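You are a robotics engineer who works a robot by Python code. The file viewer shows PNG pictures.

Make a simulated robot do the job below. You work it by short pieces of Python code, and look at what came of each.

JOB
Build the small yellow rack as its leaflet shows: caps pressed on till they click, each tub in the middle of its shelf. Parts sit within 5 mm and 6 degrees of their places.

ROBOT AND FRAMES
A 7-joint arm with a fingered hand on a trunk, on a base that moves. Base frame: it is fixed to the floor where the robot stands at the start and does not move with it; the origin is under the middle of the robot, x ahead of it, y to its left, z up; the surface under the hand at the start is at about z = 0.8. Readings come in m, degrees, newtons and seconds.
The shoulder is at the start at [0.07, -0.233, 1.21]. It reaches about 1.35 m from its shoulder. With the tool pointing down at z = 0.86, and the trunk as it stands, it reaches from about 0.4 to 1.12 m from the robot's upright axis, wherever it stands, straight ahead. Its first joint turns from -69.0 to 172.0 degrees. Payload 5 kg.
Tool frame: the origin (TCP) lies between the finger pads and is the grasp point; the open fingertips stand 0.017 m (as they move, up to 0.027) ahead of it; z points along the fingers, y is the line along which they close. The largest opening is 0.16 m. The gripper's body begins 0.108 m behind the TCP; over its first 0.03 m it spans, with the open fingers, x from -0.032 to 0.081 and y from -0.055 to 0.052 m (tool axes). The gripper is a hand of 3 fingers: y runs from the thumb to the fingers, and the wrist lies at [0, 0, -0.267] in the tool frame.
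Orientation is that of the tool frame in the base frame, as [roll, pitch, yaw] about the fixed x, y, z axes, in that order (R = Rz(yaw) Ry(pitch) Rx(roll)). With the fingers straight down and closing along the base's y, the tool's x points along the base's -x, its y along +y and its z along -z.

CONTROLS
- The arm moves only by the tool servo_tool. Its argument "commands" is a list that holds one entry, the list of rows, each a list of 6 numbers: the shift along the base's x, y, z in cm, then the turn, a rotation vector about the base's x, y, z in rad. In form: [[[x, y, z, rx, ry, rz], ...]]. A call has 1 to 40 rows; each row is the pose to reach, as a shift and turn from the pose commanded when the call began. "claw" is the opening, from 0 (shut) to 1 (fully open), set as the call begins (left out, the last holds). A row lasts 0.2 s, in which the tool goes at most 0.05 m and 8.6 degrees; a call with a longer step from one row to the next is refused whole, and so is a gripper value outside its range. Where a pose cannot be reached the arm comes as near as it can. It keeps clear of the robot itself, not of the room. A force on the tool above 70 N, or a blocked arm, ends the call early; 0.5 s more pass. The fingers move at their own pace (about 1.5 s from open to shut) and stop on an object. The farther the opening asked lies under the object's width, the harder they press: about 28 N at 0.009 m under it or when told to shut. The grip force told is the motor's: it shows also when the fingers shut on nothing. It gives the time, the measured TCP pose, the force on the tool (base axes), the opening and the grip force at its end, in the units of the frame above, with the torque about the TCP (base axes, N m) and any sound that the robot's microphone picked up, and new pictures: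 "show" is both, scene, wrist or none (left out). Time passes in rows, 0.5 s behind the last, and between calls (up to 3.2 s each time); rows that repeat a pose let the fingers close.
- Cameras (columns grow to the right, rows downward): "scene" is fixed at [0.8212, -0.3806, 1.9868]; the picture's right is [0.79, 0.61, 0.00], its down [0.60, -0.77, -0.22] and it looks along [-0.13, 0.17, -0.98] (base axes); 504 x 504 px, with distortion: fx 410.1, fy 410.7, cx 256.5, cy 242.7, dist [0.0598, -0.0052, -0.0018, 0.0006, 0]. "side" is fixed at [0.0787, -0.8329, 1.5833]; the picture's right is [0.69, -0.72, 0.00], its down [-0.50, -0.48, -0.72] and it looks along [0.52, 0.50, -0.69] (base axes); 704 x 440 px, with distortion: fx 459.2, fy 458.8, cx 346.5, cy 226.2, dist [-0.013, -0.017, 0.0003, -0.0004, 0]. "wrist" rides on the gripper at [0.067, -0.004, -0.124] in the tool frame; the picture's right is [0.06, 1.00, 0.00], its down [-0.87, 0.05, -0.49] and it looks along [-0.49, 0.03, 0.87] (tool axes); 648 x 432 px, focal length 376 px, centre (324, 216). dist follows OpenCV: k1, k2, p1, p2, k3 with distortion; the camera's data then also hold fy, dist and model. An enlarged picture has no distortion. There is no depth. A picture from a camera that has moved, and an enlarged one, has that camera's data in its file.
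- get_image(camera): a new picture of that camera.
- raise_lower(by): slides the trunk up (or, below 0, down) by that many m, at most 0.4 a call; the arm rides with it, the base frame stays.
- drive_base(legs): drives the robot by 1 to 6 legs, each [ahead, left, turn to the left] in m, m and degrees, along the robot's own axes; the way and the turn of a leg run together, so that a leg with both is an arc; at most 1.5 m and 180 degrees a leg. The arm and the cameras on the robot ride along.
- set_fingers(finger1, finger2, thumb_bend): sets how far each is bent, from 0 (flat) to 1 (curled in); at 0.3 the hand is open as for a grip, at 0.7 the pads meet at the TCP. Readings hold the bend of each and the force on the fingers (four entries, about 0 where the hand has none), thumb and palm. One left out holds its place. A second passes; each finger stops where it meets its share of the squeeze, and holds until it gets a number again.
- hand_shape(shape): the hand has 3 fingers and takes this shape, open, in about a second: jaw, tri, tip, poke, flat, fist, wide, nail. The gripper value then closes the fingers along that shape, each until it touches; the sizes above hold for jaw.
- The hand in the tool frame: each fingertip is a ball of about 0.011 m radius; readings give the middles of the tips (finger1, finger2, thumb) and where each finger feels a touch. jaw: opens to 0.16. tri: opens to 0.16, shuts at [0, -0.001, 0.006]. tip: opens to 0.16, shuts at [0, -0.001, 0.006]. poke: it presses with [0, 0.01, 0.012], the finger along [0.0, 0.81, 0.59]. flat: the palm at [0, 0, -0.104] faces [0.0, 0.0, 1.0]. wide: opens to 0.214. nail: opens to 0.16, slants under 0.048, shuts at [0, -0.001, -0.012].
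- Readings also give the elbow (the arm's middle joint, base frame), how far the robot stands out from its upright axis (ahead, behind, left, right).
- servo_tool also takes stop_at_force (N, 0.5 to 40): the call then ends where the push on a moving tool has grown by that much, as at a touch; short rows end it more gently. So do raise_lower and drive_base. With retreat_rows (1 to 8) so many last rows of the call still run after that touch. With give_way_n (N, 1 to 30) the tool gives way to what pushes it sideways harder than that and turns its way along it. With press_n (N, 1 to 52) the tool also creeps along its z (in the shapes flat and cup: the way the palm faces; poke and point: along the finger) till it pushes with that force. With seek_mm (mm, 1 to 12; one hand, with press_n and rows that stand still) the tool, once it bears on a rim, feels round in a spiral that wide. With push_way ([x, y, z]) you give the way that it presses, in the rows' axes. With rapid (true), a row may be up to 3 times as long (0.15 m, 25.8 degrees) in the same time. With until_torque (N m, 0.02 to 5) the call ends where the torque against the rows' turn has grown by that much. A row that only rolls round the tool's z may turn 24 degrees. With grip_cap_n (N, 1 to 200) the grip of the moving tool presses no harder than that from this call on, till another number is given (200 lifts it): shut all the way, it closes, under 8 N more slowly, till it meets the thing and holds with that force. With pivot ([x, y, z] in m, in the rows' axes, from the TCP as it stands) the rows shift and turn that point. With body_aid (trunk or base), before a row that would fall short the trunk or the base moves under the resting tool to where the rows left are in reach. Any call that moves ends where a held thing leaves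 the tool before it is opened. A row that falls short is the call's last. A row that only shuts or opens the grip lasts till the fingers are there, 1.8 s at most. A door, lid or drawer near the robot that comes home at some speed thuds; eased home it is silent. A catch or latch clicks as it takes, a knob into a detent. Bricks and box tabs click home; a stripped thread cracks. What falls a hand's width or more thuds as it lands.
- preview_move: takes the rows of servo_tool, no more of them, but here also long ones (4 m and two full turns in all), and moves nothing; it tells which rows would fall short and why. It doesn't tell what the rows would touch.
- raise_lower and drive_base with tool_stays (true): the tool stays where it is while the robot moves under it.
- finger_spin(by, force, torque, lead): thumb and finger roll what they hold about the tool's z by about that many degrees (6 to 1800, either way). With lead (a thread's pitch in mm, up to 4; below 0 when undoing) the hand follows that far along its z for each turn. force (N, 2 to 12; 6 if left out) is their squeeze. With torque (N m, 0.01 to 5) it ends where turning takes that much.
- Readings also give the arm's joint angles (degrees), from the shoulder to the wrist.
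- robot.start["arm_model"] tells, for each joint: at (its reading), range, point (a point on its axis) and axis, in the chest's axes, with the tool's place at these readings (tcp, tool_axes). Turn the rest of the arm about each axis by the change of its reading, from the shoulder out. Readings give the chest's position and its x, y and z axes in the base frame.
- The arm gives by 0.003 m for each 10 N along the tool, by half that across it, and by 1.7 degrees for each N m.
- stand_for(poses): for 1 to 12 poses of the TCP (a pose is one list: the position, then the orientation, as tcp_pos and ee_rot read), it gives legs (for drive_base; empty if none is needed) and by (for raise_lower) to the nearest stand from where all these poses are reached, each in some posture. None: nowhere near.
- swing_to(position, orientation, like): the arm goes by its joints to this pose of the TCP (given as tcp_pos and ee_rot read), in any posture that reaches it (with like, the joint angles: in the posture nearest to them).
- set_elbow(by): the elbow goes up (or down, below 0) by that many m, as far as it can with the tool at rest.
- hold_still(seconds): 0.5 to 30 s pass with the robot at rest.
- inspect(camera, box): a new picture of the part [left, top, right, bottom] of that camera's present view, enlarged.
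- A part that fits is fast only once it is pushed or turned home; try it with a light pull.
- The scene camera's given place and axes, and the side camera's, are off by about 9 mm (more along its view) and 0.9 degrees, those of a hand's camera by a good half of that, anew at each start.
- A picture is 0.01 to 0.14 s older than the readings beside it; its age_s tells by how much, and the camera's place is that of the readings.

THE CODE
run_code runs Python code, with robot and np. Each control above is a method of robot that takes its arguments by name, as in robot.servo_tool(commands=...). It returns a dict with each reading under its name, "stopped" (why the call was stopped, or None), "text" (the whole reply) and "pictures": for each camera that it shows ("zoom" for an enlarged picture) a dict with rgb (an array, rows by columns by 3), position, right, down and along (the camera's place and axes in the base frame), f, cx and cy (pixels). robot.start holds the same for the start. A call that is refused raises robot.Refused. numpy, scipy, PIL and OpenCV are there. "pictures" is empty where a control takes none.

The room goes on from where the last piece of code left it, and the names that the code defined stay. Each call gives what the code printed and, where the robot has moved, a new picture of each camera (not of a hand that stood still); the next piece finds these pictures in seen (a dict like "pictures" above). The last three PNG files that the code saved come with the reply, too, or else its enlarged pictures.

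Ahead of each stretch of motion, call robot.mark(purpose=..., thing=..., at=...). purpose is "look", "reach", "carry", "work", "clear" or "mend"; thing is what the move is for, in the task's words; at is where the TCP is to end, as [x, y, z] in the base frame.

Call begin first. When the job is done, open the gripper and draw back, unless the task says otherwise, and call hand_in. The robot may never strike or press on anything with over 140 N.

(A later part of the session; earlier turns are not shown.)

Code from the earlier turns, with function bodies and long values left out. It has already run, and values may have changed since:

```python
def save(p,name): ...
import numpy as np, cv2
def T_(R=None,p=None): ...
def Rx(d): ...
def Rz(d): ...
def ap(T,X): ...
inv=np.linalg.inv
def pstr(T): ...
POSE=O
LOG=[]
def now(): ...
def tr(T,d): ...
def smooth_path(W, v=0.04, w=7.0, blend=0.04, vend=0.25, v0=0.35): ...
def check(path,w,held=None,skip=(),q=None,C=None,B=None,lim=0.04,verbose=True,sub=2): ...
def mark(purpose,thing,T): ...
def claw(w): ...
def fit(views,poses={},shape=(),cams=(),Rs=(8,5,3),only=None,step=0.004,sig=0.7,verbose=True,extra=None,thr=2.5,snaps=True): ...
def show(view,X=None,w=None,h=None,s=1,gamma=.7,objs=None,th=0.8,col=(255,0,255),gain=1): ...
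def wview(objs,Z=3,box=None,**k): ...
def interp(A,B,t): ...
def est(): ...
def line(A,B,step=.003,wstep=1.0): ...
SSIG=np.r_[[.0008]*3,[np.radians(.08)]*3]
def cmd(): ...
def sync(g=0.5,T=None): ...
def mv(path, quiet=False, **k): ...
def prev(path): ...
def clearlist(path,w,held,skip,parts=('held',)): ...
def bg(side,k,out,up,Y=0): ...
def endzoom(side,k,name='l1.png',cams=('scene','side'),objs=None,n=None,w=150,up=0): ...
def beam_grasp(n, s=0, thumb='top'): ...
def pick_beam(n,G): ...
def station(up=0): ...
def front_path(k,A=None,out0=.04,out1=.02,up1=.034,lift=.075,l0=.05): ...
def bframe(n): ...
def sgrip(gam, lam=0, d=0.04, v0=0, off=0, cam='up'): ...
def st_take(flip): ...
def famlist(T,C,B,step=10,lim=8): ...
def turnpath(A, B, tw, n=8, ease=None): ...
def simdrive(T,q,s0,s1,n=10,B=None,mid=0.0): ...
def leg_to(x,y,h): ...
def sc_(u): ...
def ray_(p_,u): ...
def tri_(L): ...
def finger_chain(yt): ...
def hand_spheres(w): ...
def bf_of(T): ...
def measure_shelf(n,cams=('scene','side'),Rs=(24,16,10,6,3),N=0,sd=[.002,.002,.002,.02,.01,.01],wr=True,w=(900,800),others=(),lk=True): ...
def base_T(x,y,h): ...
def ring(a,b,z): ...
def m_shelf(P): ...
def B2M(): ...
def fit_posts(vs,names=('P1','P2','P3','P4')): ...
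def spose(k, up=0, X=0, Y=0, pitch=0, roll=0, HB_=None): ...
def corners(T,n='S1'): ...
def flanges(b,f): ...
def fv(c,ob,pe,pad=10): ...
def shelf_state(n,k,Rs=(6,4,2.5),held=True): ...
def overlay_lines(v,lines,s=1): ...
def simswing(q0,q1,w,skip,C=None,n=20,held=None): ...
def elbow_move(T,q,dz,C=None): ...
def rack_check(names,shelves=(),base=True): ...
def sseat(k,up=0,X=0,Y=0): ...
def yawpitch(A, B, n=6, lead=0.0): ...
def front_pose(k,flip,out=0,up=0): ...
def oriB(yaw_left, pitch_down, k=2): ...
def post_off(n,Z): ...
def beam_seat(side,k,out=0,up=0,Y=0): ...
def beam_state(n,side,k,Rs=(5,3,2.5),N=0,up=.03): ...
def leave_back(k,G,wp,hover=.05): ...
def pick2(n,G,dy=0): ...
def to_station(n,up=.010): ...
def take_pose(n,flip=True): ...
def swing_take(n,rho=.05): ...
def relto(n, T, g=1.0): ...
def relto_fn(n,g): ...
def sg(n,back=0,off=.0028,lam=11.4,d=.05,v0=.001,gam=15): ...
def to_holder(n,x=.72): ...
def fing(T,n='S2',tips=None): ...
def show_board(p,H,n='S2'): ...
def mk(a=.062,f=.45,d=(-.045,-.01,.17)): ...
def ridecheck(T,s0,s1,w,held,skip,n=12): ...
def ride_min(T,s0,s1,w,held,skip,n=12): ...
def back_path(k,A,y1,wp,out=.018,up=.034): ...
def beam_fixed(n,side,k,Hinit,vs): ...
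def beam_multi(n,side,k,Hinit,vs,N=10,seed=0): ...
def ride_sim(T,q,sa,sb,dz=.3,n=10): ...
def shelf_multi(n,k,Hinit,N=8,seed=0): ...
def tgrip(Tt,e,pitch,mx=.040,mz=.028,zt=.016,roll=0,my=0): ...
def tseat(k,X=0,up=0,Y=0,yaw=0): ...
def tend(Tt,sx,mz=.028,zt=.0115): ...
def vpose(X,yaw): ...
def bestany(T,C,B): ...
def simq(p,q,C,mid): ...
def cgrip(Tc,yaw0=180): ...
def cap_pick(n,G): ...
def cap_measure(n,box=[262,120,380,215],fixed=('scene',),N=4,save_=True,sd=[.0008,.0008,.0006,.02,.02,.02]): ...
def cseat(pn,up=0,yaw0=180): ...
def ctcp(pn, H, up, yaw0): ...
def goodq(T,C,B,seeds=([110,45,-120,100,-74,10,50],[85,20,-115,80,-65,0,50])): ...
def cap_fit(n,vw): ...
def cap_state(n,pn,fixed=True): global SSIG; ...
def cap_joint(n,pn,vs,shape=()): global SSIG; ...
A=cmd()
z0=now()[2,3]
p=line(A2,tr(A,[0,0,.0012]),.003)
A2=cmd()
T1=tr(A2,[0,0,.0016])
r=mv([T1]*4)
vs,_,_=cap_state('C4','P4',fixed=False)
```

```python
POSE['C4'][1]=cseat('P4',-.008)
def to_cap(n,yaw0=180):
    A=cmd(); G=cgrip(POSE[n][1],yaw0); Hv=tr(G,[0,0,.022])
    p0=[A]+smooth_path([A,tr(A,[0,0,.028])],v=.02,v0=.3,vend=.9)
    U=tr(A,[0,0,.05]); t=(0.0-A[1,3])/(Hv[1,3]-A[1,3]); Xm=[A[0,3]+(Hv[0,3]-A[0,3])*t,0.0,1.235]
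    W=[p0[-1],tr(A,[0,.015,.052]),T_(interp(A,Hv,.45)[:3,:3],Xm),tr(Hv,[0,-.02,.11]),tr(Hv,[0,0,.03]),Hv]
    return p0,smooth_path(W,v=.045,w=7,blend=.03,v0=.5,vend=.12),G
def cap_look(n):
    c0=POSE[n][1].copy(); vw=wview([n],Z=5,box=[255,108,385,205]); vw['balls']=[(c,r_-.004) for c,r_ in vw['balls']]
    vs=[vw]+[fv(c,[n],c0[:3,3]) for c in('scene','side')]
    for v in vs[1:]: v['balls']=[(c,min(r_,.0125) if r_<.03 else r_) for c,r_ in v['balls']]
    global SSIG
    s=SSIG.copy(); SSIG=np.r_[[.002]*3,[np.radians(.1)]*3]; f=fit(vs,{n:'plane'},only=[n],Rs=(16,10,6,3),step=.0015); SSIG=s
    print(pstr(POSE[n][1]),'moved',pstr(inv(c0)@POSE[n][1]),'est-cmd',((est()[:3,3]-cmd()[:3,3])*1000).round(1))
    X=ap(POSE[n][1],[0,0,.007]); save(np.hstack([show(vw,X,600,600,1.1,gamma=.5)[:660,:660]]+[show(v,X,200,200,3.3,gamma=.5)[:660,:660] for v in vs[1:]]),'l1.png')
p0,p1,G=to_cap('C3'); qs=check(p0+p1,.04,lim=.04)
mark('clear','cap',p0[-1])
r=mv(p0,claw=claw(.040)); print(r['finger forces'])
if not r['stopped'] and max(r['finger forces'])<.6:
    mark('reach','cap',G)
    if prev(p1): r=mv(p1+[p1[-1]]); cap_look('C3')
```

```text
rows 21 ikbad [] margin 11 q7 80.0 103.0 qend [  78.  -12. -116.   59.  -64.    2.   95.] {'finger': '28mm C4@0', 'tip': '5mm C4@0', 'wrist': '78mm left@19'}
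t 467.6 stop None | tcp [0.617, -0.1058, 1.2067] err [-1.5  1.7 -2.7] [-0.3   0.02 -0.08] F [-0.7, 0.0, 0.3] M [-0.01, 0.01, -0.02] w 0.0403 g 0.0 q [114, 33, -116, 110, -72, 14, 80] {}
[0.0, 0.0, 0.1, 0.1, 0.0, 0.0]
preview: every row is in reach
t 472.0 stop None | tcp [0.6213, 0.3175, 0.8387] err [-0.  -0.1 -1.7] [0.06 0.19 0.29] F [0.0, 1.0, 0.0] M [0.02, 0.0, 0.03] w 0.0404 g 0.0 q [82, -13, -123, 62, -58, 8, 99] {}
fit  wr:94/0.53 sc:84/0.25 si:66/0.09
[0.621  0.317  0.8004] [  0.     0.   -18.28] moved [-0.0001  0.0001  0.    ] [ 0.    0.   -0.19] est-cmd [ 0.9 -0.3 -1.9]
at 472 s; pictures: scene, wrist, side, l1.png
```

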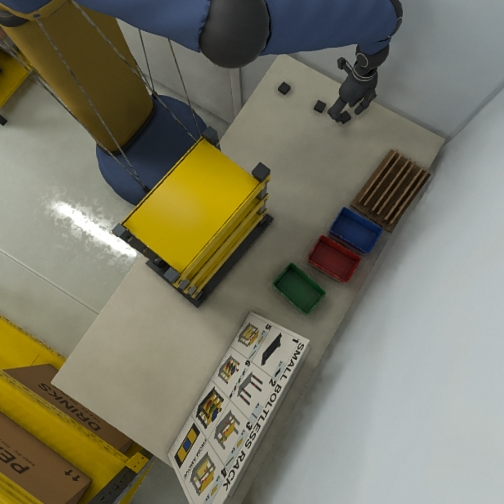

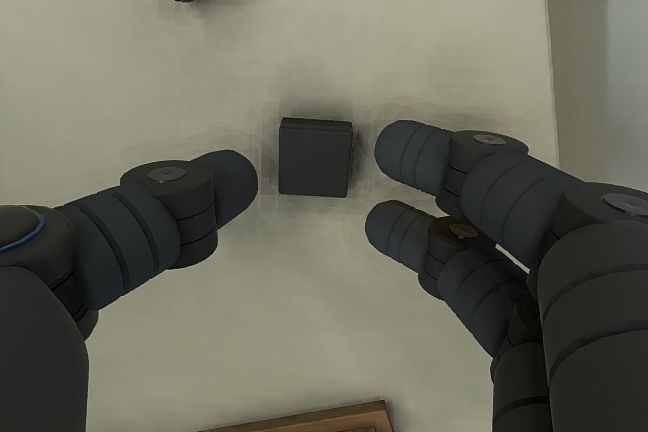

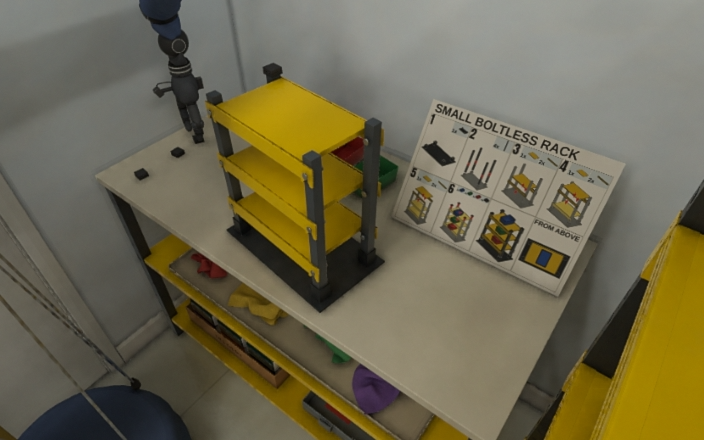

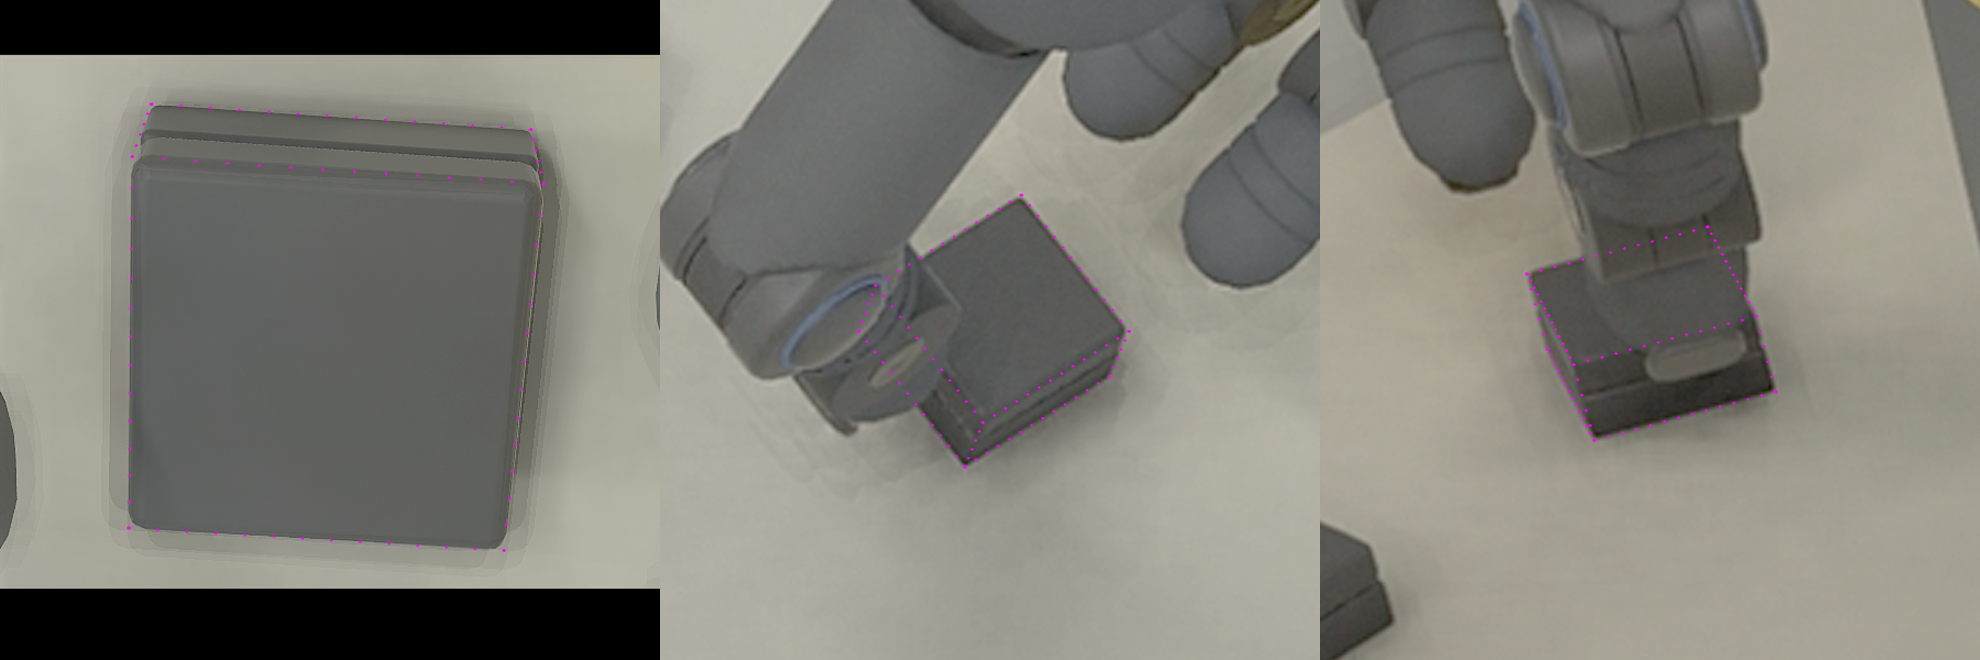

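```python
def cap_take(n,yaw0=180):
    G=cgrip(POSE[n][1],yaw0); off=est()[:3,3]-cmd()[:3,3]; T1=tr(G,[-.85*off[0],-.85*off[1],.0003])
    p=smooth_path([cmd(),T1],v=.008,v0=.5,vend=.2)
    r=mv(p); print(r['finger forces'],r.get('touch'))
    if r['stopped'] or r['wrist_force'][2]>12: return False
    r=mv([T1]*4,claw=0); print(r['finger forces'],r['fingertips'])
    POSE['h'+n]=['cap',T_(Rz(180)@Rx(180),[.0005,-.0004,.0172])]
    vw=wview(['h'+n],Z=6,box=[255,122,375,232]); vw['balls']=[(c,r_-.0045) for c,r_ in vw['balls']]
    fit([vw],{'h'+n:[0,1,5]},only=['h'+n],Rs=(20,12,8),step=.0015,snaps=False); cap_fit(n,vw); save(show(vw,w=800,gamma=.5),'l1.png')
    return r['width']>.023
def cap_path(n,pn,yaw0=180,up=.0045):
    H=POSE['h'+n][1]; A=cmd(); T1=ctcp(pn,H,up,yaw0); X=T1[:3,3]
    t=(0.0-A[1,3])/(X[1]-A[1,3]); Xm=[A[0,3]+(X[0]-A[0,3])*t,0.01,1.235]
    W=[A,tr(A,[0,-.002,.04]),T_(interp(A,T1,.3)[:3,:3],[A[0,3]+(Xm[0]-A[0,3])*.5,A[1,3]-.13,1.06]),T_(interp(A,T1,.7)[:3,:3],Xm),tr(T1,[0,.02,.05]),tr(T1,[0,0,.022])]
    p=smooth_path(W,v=.045,w=7,blend=.03,v0=.2,vend=.2); return p+smooth_path([p[-1],T1],v=.007,v0=.9,vend=.3)
ok=cap_take('C3'); print(ok)
p=cap_path('C3','P3'); qs=check(p,.026,held=('cap',POSE['hC3'][1]),skip=('C3',),lim=.04); clearlist(p,.026,('cap',POSE['hC3'][1]),('C3',))
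```

```text
t 473.3 stop None | tcp [0.6196, 0.318, 0.8173] err [-0.9  0.  -1.4] [-0.03  0.22  0.08] F [1.0, 0.1, 3.3] M [0.03, -0.09, 0.0] w 0.0408 g 0.0 q [79, -13, -122, 59, -60, 5, 97] {'touch': [None, [-0.0176, 0.0289, 0.0185], [-0.0035, -0.0349, 0.0174]]}
[0.1, 1.1, 0.1, 0.1, 1.2, 0.0] [None, [-0.0176, 0.0289, 0.0185], [-0.0035, -0.0349, 0.0174]]
t 474.6 stop None | tcp [0.6194, 0.3182, 0.8168] err [-1.1  0.2 -1.9] [-0.03  0.22  0.08] F [0.2, 0.2, 1.6] M [0.03, -0.01, -0.01] w 0.0266 g 28.2 q [79, -13, -122, 59, -60, 5, 97] {'mean force': [0.03, -0.52, 2.95], 'touch': [[0.0112, 0.0158, 0.0074], [-0.0146, 0.0144, 0.006], [0.0004, -0.0149, 0.0045]]}
[10.0, 9.5, 0.0, 0.1, 18.3, 0.0] [[0.015, 0.0221, 0.0056], [-0.0153, 0.0223, 0.0061], [0.0003, -0.0234, 0.0043]]
fit  wr:60/1.19
fit  wr:43/0.27
cap in hand [ 0.0002 -0.0003  0.0164] [-180.      0.   -179.33] [0.18 0.06 0.48 0.36]
True
rows 29 ikbad [] margin 6 q7 50.0 99.0 qend [ 116.   58. -122.  107.  -77.   10.   50.] {'finger': '36mm P3@28', 'tip': '9mm P3@28', 'held': '4mm P3@28', 'wrist': '77mm left@0'}
0:held/table 15  1:held/table 44  2:held/table 80  3:held/table 116  11:held/C4 124  12:held/C4 101  13:held/C4 70  14:held/C4 47  15:held/C4 46  16:held/C4 54  17:held/B3 68  18:held/B3 68  19:held/B3 68  20:held/P3 65  21:held/P3 52  22:held/P3 37  23:held/P3 26  24:held/P3 20  25:held/P3 14  26:held/P3 9  27:held/P3 6  28:held/P3 4
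at 475 s; pictures: scene, wrist, side, l1.png
```

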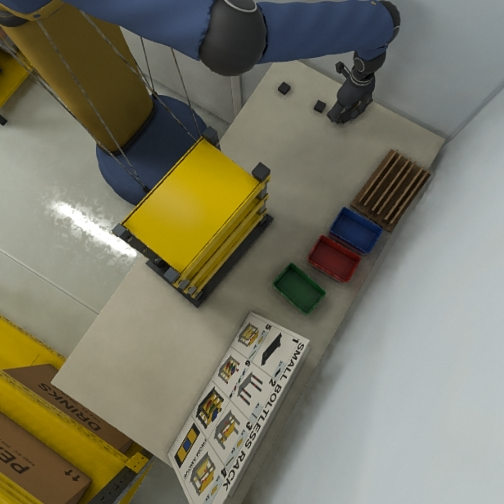

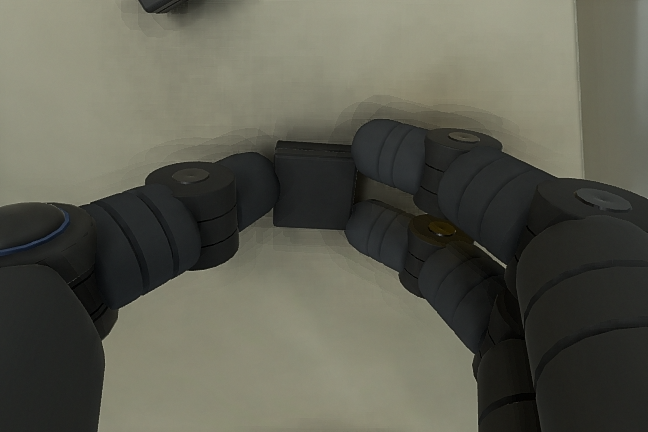

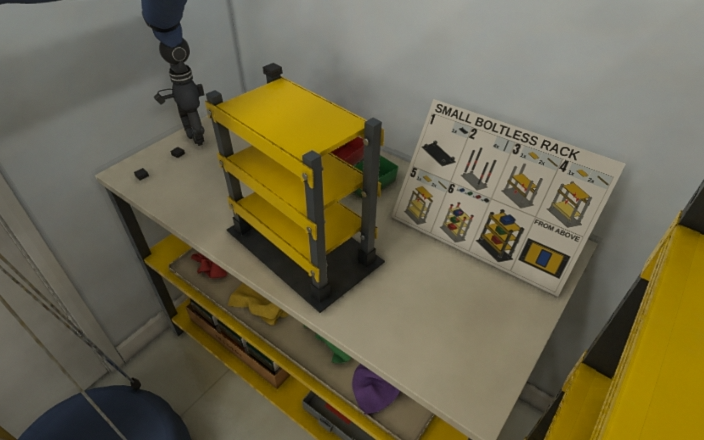

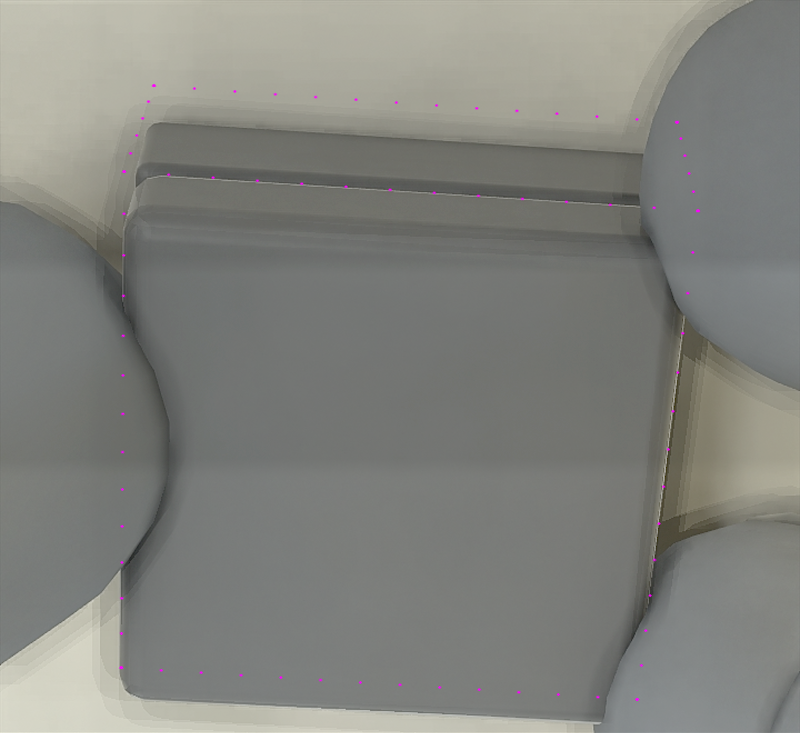

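```python
def cap_inhand(n):
    nm='h'+n; vw=wview([nm],Z=6,box=[255,122,375,238]); vw['balls']=[(c,r_-.0045) for c,r_ in vw['balls']]; out=[]
    for x in np.arange(-.004,.0041,.001):
        POSE[nm]=['cap',T_(Rz(180)@Rx(180),[x,-.0004,.0170])]
        f=fit([vw],{nm:[0,1,5]},only=[nm],Rs=(10,6,4),step=.0015,snaps=False,verbose=False); e=np.concatenate(f['r']); out.append((int((np.abs(e)<1).sum()),POSE[nm][1].copy()))
    out.sort(key=lambda a:-a[0]); print([(o[0],round(o[1][0,3]*1000,1)) for o in out]); POSE[nm][1]=out[0][1]; cap_fit(n,vw); save(show(vw,w=800,gamma=.5),'l1.png')
cap_inhand('C3')
p=cap_path('C3','P3'); qs=check(p,.026,held=('cap',POSE['hC3'][1]),skip=('C3',),lim=.04); prev(p)
```

```text
[(50, np.float64(-1.9)), (50, np.float64(-1.9)), (33, np.float64(0.0)), (31, np.float64(0.6)), (30, np.float64(2.7)), (30, np.float64(2.7)), (28, np.float64(4.0)), (23, np.float64(-4.1)), (23, np.float64(-3.2))]
fit  wr:62/0.36
cap in hand [-0.0019 -0.0003  0.0169] [-180.     0.  -179.7] [0.13 0.06 0.29 0.32]
rows 29 ikbad [] margin 6 q7 51.0 99.0 qend [ 116.   58. -122.  108.  -77.   10.   51.] {'finger': '37mm P3@28', 'tip': '9mm P3@28', 'held': '4mm P3@28', 'wrist': '77mm left@0'}
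preview: every row is in reach
at 475 s; pictures: scene, wrist, side, l1.png
```

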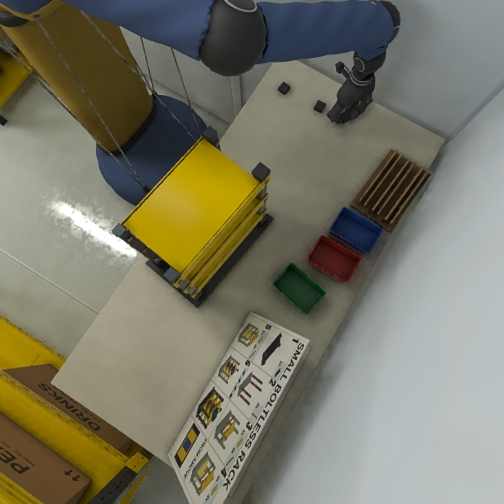

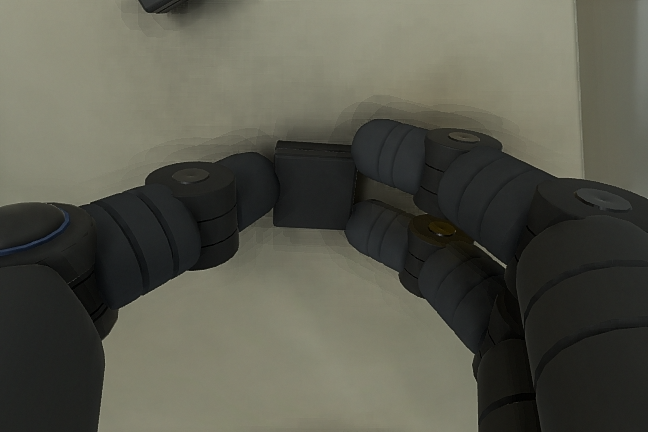

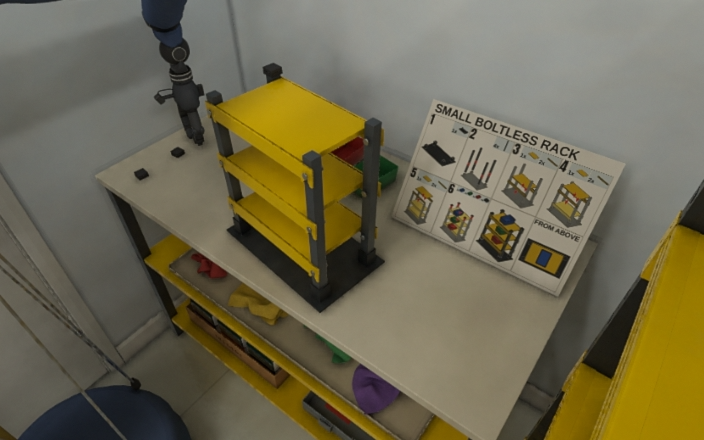

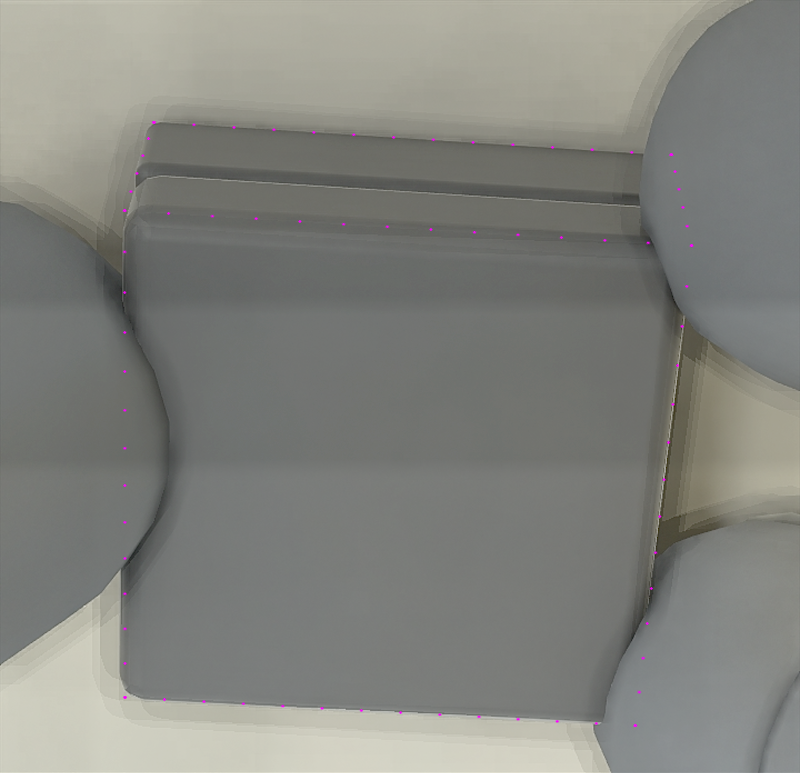

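```python
import inspect
print(pstr(now()), pstr(cmd()))
print(len(p), pstr(p[0]), pstr(p[-1]))
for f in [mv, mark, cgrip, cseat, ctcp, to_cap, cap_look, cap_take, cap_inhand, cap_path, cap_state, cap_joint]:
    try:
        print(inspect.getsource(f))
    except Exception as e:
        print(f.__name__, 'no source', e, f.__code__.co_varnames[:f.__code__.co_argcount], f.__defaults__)
print({k:(v[0],pstr(v[1])) for k,v in POSE.items()})
```

```text
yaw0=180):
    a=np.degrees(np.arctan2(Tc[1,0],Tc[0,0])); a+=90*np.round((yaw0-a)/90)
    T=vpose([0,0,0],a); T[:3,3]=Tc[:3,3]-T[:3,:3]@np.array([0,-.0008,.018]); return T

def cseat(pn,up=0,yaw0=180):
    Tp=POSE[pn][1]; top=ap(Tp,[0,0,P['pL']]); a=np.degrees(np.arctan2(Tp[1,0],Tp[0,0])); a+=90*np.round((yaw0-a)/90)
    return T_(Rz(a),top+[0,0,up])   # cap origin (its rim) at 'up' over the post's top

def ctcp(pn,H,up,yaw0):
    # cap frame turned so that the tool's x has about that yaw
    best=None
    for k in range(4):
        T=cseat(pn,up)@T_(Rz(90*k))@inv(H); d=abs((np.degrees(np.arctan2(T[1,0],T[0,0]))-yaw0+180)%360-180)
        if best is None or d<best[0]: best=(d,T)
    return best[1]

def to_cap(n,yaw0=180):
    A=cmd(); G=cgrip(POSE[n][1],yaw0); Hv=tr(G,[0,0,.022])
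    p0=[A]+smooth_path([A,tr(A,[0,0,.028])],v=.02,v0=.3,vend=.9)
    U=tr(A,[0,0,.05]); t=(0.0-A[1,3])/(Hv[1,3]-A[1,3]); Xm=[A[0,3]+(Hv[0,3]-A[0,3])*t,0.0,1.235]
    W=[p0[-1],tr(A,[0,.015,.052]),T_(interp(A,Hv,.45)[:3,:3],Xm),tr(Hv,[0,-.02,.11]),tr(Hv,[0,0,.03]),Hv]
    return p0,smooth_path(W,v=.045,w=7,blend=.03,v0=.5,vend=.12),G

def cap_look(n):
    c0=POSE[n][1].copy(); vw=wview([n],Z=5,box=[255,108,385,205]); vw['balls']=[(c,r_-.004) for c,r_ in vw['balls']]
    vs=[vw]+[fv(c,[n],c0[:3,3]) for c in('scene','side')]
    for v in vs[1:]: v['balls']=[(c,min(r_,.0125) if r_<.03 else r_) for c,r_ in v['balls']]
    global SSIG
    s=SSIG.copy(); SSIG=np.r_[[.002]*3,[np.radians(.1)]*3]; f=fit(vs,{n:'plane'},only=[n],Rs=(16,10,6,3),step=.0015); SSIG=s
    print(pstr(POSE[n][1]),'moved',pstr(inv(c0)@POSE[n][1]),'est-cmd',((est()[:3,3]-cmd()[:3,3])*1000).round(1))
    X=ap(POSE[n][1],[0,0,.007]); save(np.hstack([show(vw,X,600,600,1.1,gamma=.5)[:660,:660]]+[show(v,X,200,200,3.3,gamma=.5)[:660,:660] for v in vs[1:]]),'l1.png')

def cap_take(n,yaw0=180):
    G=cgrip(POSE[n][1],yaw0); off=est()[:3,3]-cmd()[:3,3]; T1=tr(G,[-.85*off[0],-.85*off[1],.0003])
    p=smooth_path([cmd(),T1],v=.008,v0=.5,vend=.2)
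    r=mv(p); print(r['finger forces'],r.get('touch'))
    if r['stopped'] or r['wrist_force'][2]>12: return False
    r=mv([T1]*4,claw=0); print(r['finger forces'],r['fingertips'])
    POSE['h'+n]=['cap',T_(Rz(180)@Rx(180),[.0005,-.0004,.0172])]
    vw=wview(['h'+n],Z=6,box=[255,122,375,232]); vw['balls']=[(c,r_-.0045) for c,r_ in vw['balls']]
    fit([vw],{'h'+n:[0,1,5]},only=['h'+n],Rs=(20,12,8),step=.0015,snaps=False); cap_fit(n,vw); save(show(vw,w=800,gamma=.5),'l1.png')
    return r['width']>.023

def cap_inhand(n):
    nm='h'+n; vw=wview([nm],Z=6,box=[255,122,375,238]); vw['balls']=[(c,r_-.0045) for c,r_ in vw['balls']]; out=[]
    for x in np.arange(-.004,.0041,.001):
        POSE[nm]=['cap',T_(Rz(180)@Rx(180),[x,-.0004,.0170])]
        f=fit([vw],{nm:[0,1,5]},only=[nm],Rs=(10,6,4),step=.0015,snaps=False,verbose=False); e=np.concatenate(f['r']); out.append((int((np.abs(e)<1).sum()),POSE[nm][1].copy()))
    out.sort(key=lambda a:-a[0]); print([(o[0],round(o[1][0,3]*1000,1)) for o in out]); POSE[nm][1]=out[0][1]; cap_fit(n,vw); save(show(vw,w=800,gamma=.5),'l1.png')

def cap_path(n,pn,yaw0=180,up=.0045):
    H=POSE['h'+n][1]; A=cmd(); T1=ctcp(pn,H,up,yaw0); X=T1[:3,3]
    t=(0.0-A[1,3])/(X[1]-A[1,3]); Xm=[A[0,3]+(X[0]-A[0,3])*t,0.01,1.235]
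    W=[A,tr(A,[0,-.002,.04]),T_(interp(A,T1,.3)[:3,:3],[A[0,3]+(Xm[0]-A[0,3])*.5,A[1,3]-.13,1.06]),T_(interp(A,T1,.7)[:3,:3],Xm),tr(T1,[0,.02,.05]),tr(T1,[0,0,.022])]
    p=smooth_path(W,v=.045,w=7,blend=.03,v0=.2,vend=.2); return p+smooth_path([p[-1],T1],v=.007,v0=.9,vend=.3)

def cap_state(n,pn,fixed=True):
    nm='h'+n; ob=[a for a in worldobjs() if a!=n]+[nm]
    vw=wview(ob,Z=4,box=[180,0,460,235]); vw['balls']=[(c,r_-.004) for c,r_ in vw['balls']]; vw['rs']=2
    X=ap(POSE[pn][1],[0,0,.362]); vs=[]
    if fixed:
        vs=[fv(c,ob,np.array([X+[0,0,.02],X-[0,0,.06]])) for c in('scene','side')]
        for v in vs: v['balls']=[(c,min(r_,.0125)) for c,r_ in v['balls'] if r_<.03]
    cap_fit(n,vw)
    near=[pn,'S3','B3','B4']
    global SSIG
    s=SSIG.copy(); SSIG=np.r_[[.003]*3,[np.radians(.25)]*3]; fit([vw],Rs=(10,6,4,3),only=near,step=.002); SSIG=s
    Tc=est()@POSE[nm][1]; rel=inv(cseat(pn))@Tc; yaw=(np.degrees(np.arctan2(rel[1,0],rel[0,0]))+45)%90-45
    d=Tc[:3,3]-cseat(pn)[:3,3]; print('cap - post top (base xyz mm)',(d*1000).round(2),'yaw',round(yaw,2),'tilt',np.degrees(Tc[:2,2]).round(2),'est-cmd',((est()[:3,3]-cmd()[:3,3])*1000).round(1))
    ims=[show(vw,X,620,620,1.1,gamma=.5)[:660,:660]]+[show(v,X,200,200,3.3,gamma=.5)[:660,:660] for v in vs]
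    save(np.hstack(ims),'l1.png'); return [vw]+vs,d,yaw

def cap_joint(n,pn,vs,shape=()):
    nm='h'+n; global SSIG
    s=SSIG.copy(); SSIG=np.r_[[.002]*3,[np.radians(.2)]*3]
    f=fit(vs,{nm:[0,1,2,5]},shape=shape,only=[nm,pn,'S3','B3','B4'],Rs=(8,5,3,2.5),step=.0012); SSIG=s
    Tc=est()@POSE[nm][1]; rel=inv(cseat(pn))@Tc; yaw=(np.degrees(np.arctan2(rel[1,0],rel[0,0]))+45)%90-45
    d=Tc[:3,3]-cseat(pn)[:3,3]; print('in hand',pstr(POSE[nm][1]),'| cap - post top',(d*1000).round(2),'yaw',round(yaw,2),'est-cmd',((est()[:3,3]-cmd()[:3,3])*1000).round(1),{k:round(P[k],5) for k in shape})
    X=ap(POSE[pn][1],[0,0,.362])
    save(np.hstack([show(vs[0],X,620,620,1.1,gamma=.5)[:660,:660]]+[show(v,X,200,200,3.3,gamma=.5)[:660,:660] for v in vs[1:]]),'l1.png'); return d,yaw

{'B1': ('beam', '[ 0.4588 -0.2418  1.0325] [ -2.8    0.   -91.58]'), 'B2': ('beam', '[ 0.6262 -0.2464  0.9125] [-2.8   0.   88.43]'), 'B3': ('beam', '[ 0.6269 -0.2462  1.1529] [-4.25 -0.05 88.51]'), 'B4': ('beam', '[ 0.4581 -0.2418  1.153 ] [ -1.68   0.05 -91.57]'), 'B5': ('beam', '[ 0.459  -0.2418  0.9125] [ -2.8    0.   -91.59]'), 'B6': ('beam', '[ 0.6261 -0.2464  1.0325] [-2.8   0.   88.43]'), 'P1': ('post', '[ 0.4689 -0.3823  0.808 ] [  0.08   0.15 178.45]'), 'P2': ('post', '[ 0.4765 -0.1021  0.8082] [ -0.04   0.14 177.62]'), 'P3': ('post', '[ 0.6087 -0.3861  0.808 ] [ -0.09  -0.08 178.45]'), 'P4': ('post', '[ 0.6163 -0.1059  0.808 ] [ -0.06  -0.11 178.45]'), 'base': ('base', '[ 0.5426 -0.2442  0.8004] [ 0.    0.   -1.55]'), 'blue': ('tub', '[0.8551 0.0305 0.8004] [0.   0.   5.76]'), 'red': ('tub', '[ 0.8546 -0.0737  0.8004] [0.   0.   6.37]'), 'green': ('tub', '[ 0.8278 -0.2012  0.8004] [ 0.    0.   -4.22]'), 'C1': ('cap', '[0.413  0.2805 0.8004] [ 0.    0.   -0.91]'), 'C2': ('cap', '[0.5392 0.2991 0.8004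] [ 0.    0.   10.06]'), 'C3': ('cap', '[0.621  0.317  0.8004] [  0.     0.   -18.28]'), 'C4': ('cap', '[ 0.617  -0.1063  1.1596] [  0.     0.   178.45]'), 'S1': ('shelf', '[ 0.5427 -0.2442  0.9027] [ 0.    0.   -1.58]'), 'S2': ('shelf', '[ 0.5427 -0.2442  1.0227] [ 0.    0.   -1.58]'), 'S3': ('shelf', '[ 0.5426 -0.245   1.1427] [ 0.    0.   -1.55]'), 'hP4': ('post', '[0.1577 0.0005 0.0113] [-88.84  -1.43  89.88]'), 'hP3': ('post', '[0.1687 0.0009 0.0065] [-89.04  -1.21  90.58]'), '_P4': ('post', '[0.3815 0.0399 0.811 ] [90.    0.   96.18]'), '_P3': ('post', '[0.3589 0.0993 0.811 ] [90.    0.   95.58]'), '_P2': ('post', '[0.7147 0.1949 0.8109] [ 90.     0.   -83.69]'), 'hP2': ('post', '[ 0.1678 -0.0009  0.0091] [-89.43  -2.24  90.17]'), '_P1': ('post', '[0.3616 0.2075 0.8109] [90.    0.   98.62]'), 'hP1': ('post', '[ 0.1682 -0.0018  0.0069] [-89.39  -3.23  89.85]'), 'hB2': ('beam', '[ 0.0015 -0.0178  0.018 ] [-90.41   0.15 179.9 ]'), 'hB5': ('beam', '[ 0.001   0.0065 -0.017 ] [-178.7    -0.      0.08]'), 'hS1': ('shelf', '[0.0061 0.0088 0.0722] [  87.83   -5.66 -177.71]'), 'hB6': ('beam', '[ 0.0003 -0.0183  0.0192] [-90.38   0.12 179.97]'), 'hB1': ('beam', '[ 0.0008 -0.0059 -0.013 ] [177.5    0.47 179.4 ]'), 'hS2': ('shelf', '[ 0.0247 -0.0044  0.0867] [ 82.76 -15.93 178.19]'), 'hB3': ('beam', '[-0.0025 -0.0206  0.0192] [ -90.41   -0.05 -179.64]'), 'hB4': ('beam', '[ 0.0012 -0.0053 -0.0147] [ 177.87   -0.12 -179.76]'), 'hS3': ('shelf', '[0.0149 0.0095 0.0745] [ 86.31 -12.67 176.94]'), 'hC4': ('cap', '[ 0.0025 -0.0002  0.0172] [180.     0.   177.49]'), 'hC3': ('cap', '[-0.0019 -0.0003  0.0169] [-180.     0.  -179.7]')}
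at 475 s; pictures: none, as the robot has not moved
```

```python
print(pstr(now()), pstr(cmd()))
print(len(p), pstr(p[0]), pstr(p[-1]))
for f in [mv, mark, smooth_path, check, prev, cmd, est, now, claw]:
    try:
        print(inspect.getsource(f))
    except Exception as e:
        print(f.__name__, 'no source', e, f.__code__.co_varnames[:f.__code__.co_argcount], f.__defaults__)
```

```text
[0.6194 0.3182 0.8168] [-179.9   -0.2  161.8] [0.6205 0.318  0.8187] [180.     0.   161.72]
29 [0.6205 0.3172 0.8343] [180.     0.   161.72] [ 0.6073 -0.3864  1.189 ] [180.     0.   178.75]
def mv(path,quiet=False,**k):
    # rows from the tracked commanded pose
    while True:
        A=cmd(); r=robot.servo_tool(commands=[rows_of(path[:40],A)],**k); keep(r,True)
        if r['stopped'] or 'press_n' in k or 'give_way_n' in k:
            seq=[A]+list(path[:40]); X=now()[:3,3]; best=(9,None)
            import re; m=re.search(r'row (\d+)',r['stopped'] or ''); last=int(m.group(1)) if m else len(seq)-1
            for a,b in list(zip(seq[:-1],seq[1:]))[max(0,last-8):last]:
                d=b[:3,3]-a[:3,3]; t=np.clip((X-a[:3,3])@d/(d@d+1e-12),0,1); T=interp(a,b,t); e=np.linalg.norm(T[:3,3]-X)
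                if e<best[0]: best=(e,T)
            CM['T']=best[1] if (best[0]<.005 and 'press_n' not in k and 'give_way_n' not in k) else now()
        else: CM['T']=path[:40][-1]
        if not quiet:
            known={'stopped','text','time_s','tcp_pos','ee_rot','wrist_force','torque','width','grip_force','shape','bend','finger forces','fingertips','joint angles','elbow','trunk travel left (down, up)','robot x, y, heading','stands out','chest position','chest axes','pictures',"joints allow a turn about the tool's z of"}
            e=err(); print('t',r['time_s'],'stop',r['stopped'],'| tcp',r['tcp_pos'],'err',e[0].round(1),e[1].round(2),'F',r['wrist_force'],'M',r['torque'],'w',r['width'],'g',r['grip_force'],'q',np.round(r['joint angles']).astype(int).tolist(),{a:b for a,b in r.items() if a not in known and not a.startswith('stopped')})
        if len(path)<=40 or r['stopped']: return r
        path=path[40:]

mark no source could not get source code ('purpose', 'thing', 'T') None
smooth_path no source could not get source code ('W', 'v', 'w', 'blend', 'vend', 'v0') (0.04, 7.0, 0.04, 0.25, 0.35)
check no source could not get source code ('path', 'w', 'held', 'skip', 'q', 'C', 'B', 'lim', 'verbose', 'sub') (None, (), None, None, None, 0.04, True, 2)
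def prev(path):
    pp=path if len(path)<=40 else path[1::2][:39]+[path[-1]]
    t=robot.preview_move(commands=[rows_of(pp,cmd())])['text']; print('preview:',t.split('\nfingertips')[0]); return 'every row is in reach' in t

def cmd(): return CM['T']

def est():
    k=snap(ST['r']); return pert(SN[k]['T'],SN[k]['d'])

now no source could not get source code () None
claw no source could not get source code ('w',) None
at 475 s; pictures: none, as the robot has not moved
```

```python
mark('carry','cap',ctcp('P3',POSE['hC3'][1],-.008,180))
r=mv(p+[p[-1]])
vs,_,_=cap_state('C3','P3')
d,yaw=cap_joint('C3','P3',vs)
```

```text
t 481.6 stop None | tcp [0.607, -0.3863, 1.1877] err [-0.3  0.1 -1.3] [-0.1  -0.2   0.15] F [-0.3, 0.5, -0.8] M [0.02, 0.01, 0.02] w 0.0253 g 19.9 q [121, 56, -128, 109, -74, 11, 53] {'touch': [[0.0112, 0.0148, 0.0044], [-0.0148, 0.0135, 0.0063], [-0.0004, -0.015, 0.0045]]}
fit  wr:68/0.29
cap in hand [-0.0026 -0.0005  0.0169] [-180.     0.  -177.4] [0.25 0.11 0.56 0.57]
fit  wr:209/0.25
cap - post top (base xyz mm) [ 0.99 -0.41  1.85] yaw -2.19 tilt [-0.24  0.05] est-cmd [ 0.2 -0.1 -2.7]
fit  wr:418/0.24 sc:391/0.43 si:400/0.62
in hand [-0.0028 -0.0005  0.0172] [-180.      0.   -177.09] | cap - post top [ 1.31 -0.41  2.27] yaw -2.53 est-cmd [ 0.4 -0.1 -2. ] {}
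at 482 s; pictures: scene, wrist, side, l1.png
```

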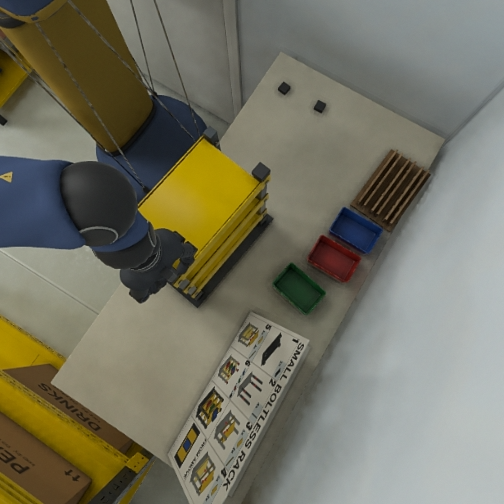

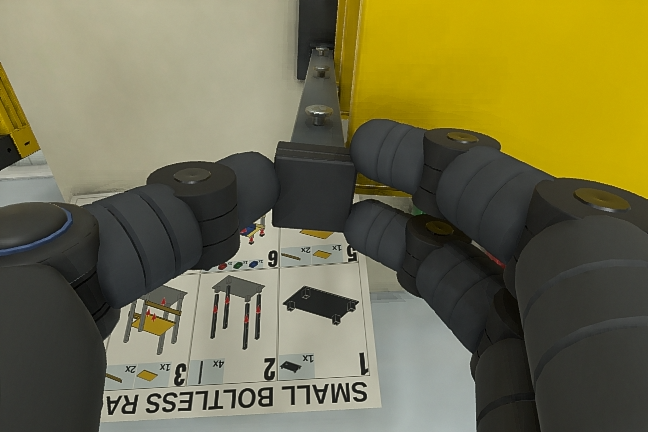

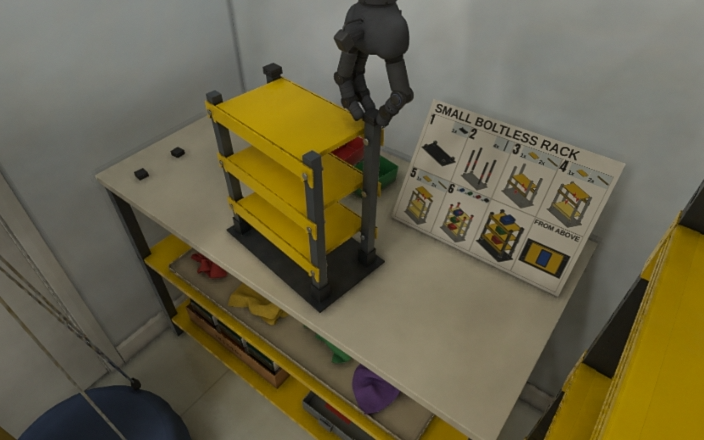

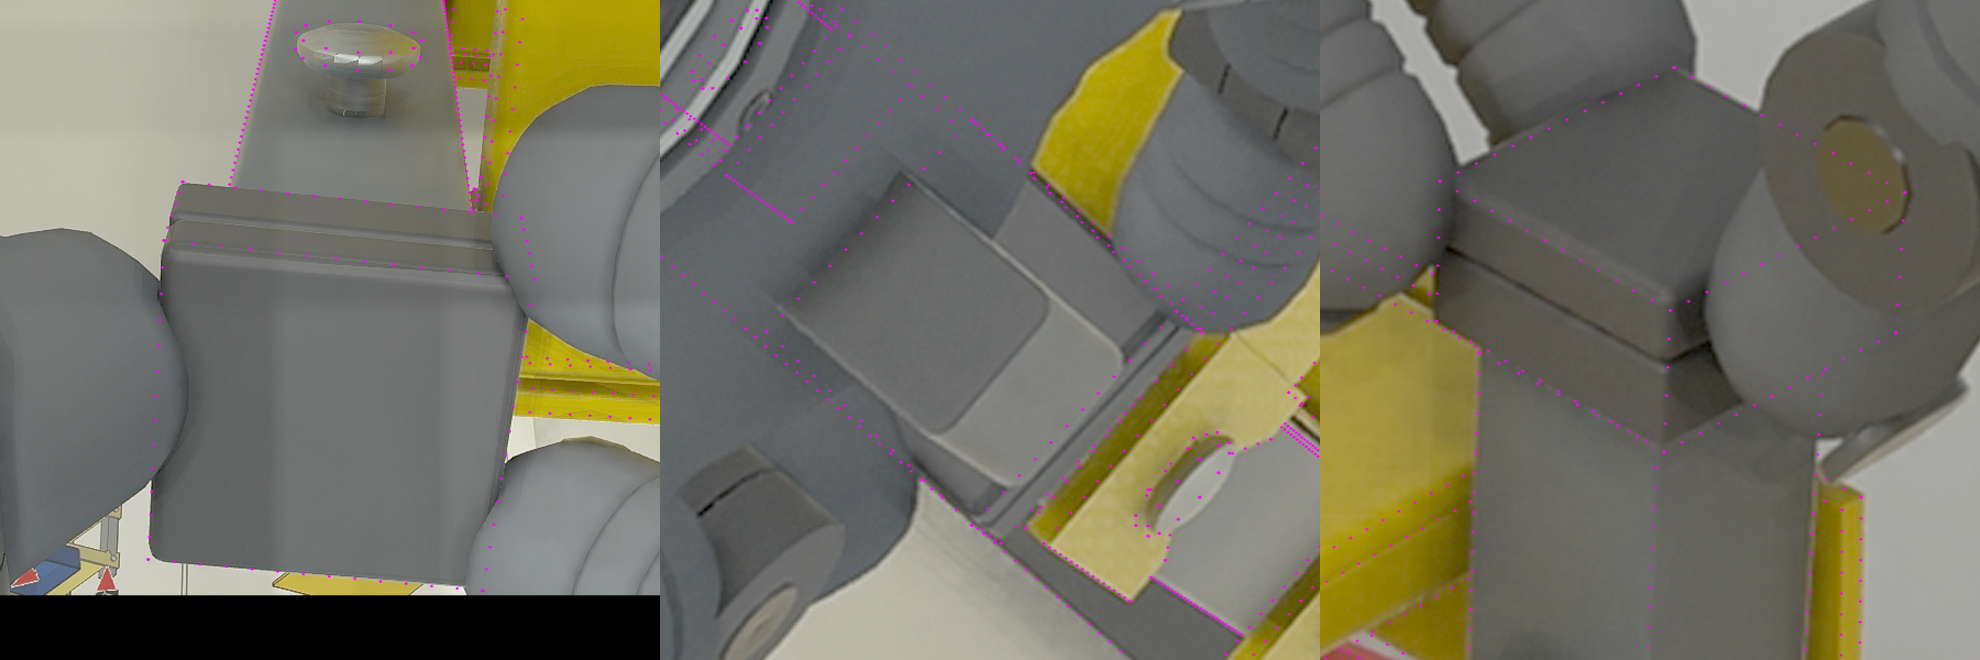

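```python
def cap_press(n,pn,d,yaw,F=12):
    A=cmd(); c=ap(A@POSE['h'+n][1],[0,0,0])
    B=A.copy(); R=Rz(-yaw); B[:3,:3]=R[:3,:3]@A[:3,:3]; B[:3,3]=c+R[:3,:3]@(A[:3,3]-c)-np.array([d[0],d[1],0])
    depth=d[2]+.008+.0045
    path=[B]+[tr(B,[0,0,-z]) for z in np.arange(.0015,depth+.0001,.0015)]
    mark('work','cap',tr(B,[0,0,-d[2]-.008]))
    z0=now()[2,3]
    r=mv(path,stop_at_force=F); print(r['text'][:300]); print('went down',round((z0-now()[2,3])*1000,2),'expected',round((d[2]+.008)*1000,2))
    return r,B
r,Bc=cap_press('C3','P3',d,yaw)
```

```text
t 484.0 stop None | tcp [0.6061, -0.3851, 1.1769] err [0.1 1.  1.4] [ 0.01 -0.3   0.32] F [1.0, 0.3, 6.4] M [0.0, 0.01, 0.02] w 0.0254 g 27.7 q [120, 56, -129, 109, -72, 11, 50] {'touch': [[0.0118, 0.0147, 0.0045], [-0.0145, 0.0135, 0.0051], [-0.0003, -0.0153, 0.0037]], 'heard': 'snap'}
time_s: 484.0
tcp_pos: [0.6061, -0.3851, 1.1769]
ee_rot: [180.0, 0.3, -178.4]
wrist_force: [1.0, 0.3, 6.4]
torque: [0.0, 0.01, 0.02]
width: 0.0254
grip_force: 27.7
shape: jaw
bend: [0.65, 0.65, 0.64]
finger forces: [12.0, 12.9, 0.0, 0.0, 25.5, 0.0]
fingertips: [[0.0148, 0.0214, 0.0051], [-0.0147, 0.
went down 10.8 expected 10.27
at 484 s; pictures: scene, wrist, side
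```

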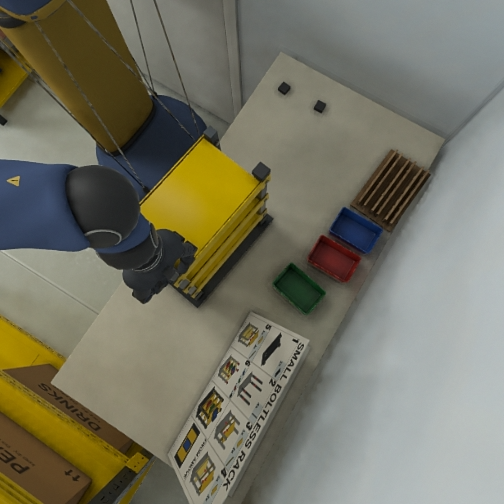

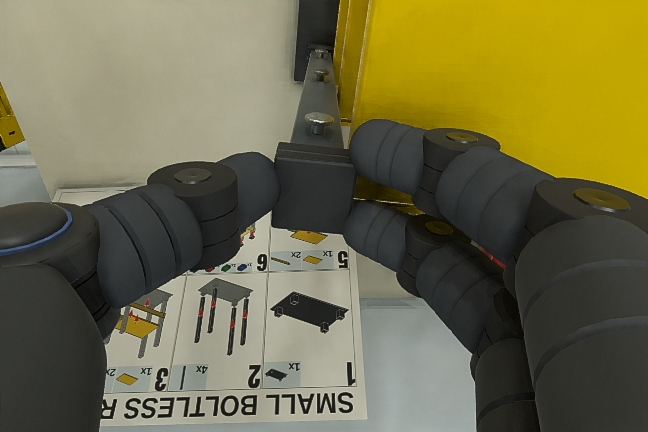

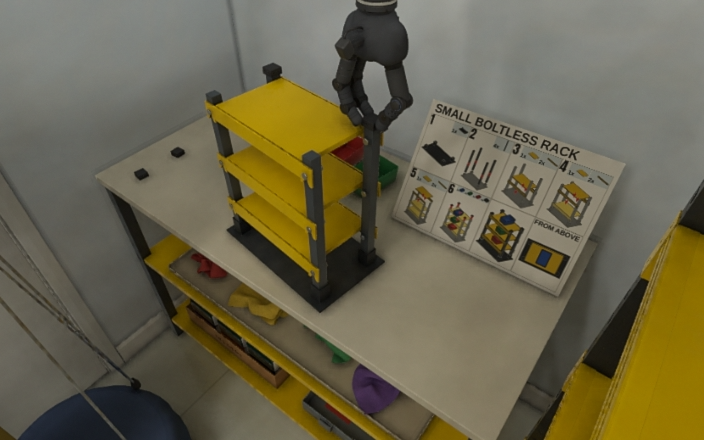

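```python
def cap_pull(up=.0026):
    A=cmd(); z=now()[2,3]; T=A.copy(); T[2,3]=z+up
    r=mv([T]*4); print('rose',round((now()[2,3]-z)*1000,2)); return r
r=cap_pull()
```

```text
t 484.9 stop None | tcp [0.6075, -0.3841, 1.1789] err [ 1.5  2.  -0.6] [0.1  0.   0.22] F [0.8, 0.4, -1.8] M [0.03, -0.01, -0.03] w 0.0248 g 19.5 q [120, 56, -129, 109, -72, 11, 50] {'mean force': [-0.65, 0.28, -0.95], 'touch': [[0.0106, 0.0149, 0.0059], [-0.0148, 0.014, 0.0055], [0.0002, -0.0143, 0.0035]]}
rose 2.0
at 485 s; pictures: scene, wrist, side
```

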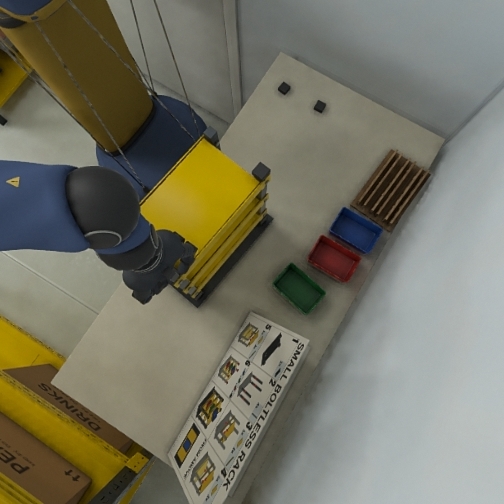

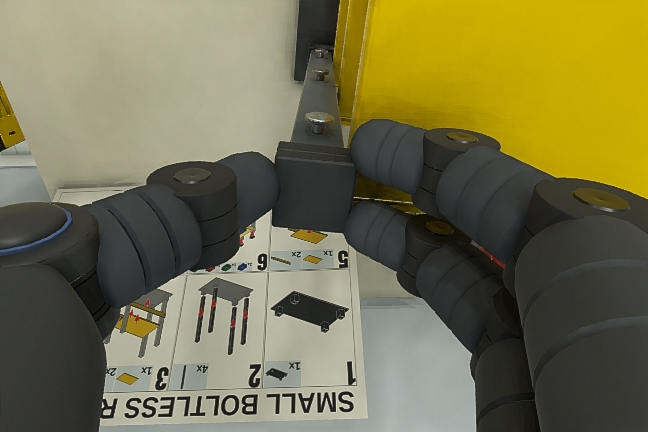

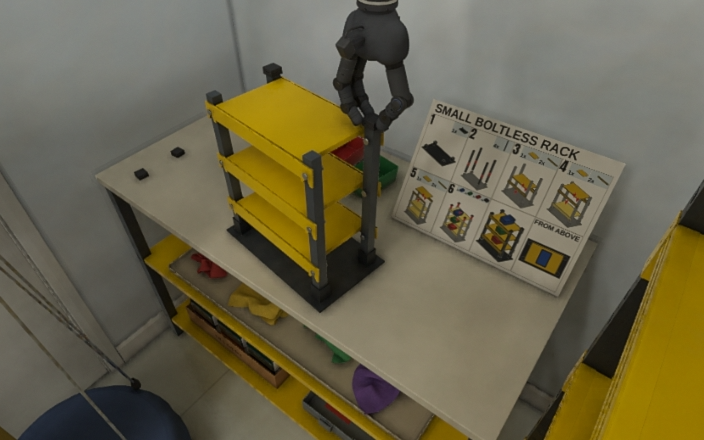

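```python
z=now()[2,3]; r=mv([tr(cmd(),[0,0,.0016])]*4); print(round((now()[2,3]-z)*1000,2))
vs,_,_=cap_state('C3','P3'); d,yaw=cap_joint('C3','P3',vs)
```

```text
t 485.8 stop None | tcp [0.6064, -0.3855, 1.1782] err [ 0.4  0.6 -2.9] [0.1  0.   0.22] F [-0.1, -0.3, -4.5] M [0.01, 0.03, 0.02] w 0.0248 g 28.2 q [120, 56, -129, 109, -72, 11, 50] {'mean force': [-0.04, 0.23, -3.64], 'touch': [[0.0113, 0.0145, 0.0052], [-0.0155, 0.0143, 0.0051], [0.0002, -0.0138, 0.0034]]}
-0.7
fit  wr:67/0.27
cap in hand [-0.0028 -0.0004  0.0167] [ 180.      0.   -176.49] [0.26 0.11 0.61 0.54]
fit  wr:195/0.32
cap - post top (base xyz mm) [ 0.27  0.12 -6.8 ] yaw -0.52 tilt [-0.15 -0.13] est-cmd [ 0.6 -0.1 -3.6]
fit  wr:386/0.35 sc:371/0.36 si:358/0.62
in hand [-0.0031 -0.0003  0.0173] [-180.     0.  -176.7] | cap - post top [ 0.65  0.38 -7.13] yaw -0.25 est-cmd [ 0.8 -0.  -3.3] {}
at 486 s; pictures: scene, wrist, side, l1.png
```

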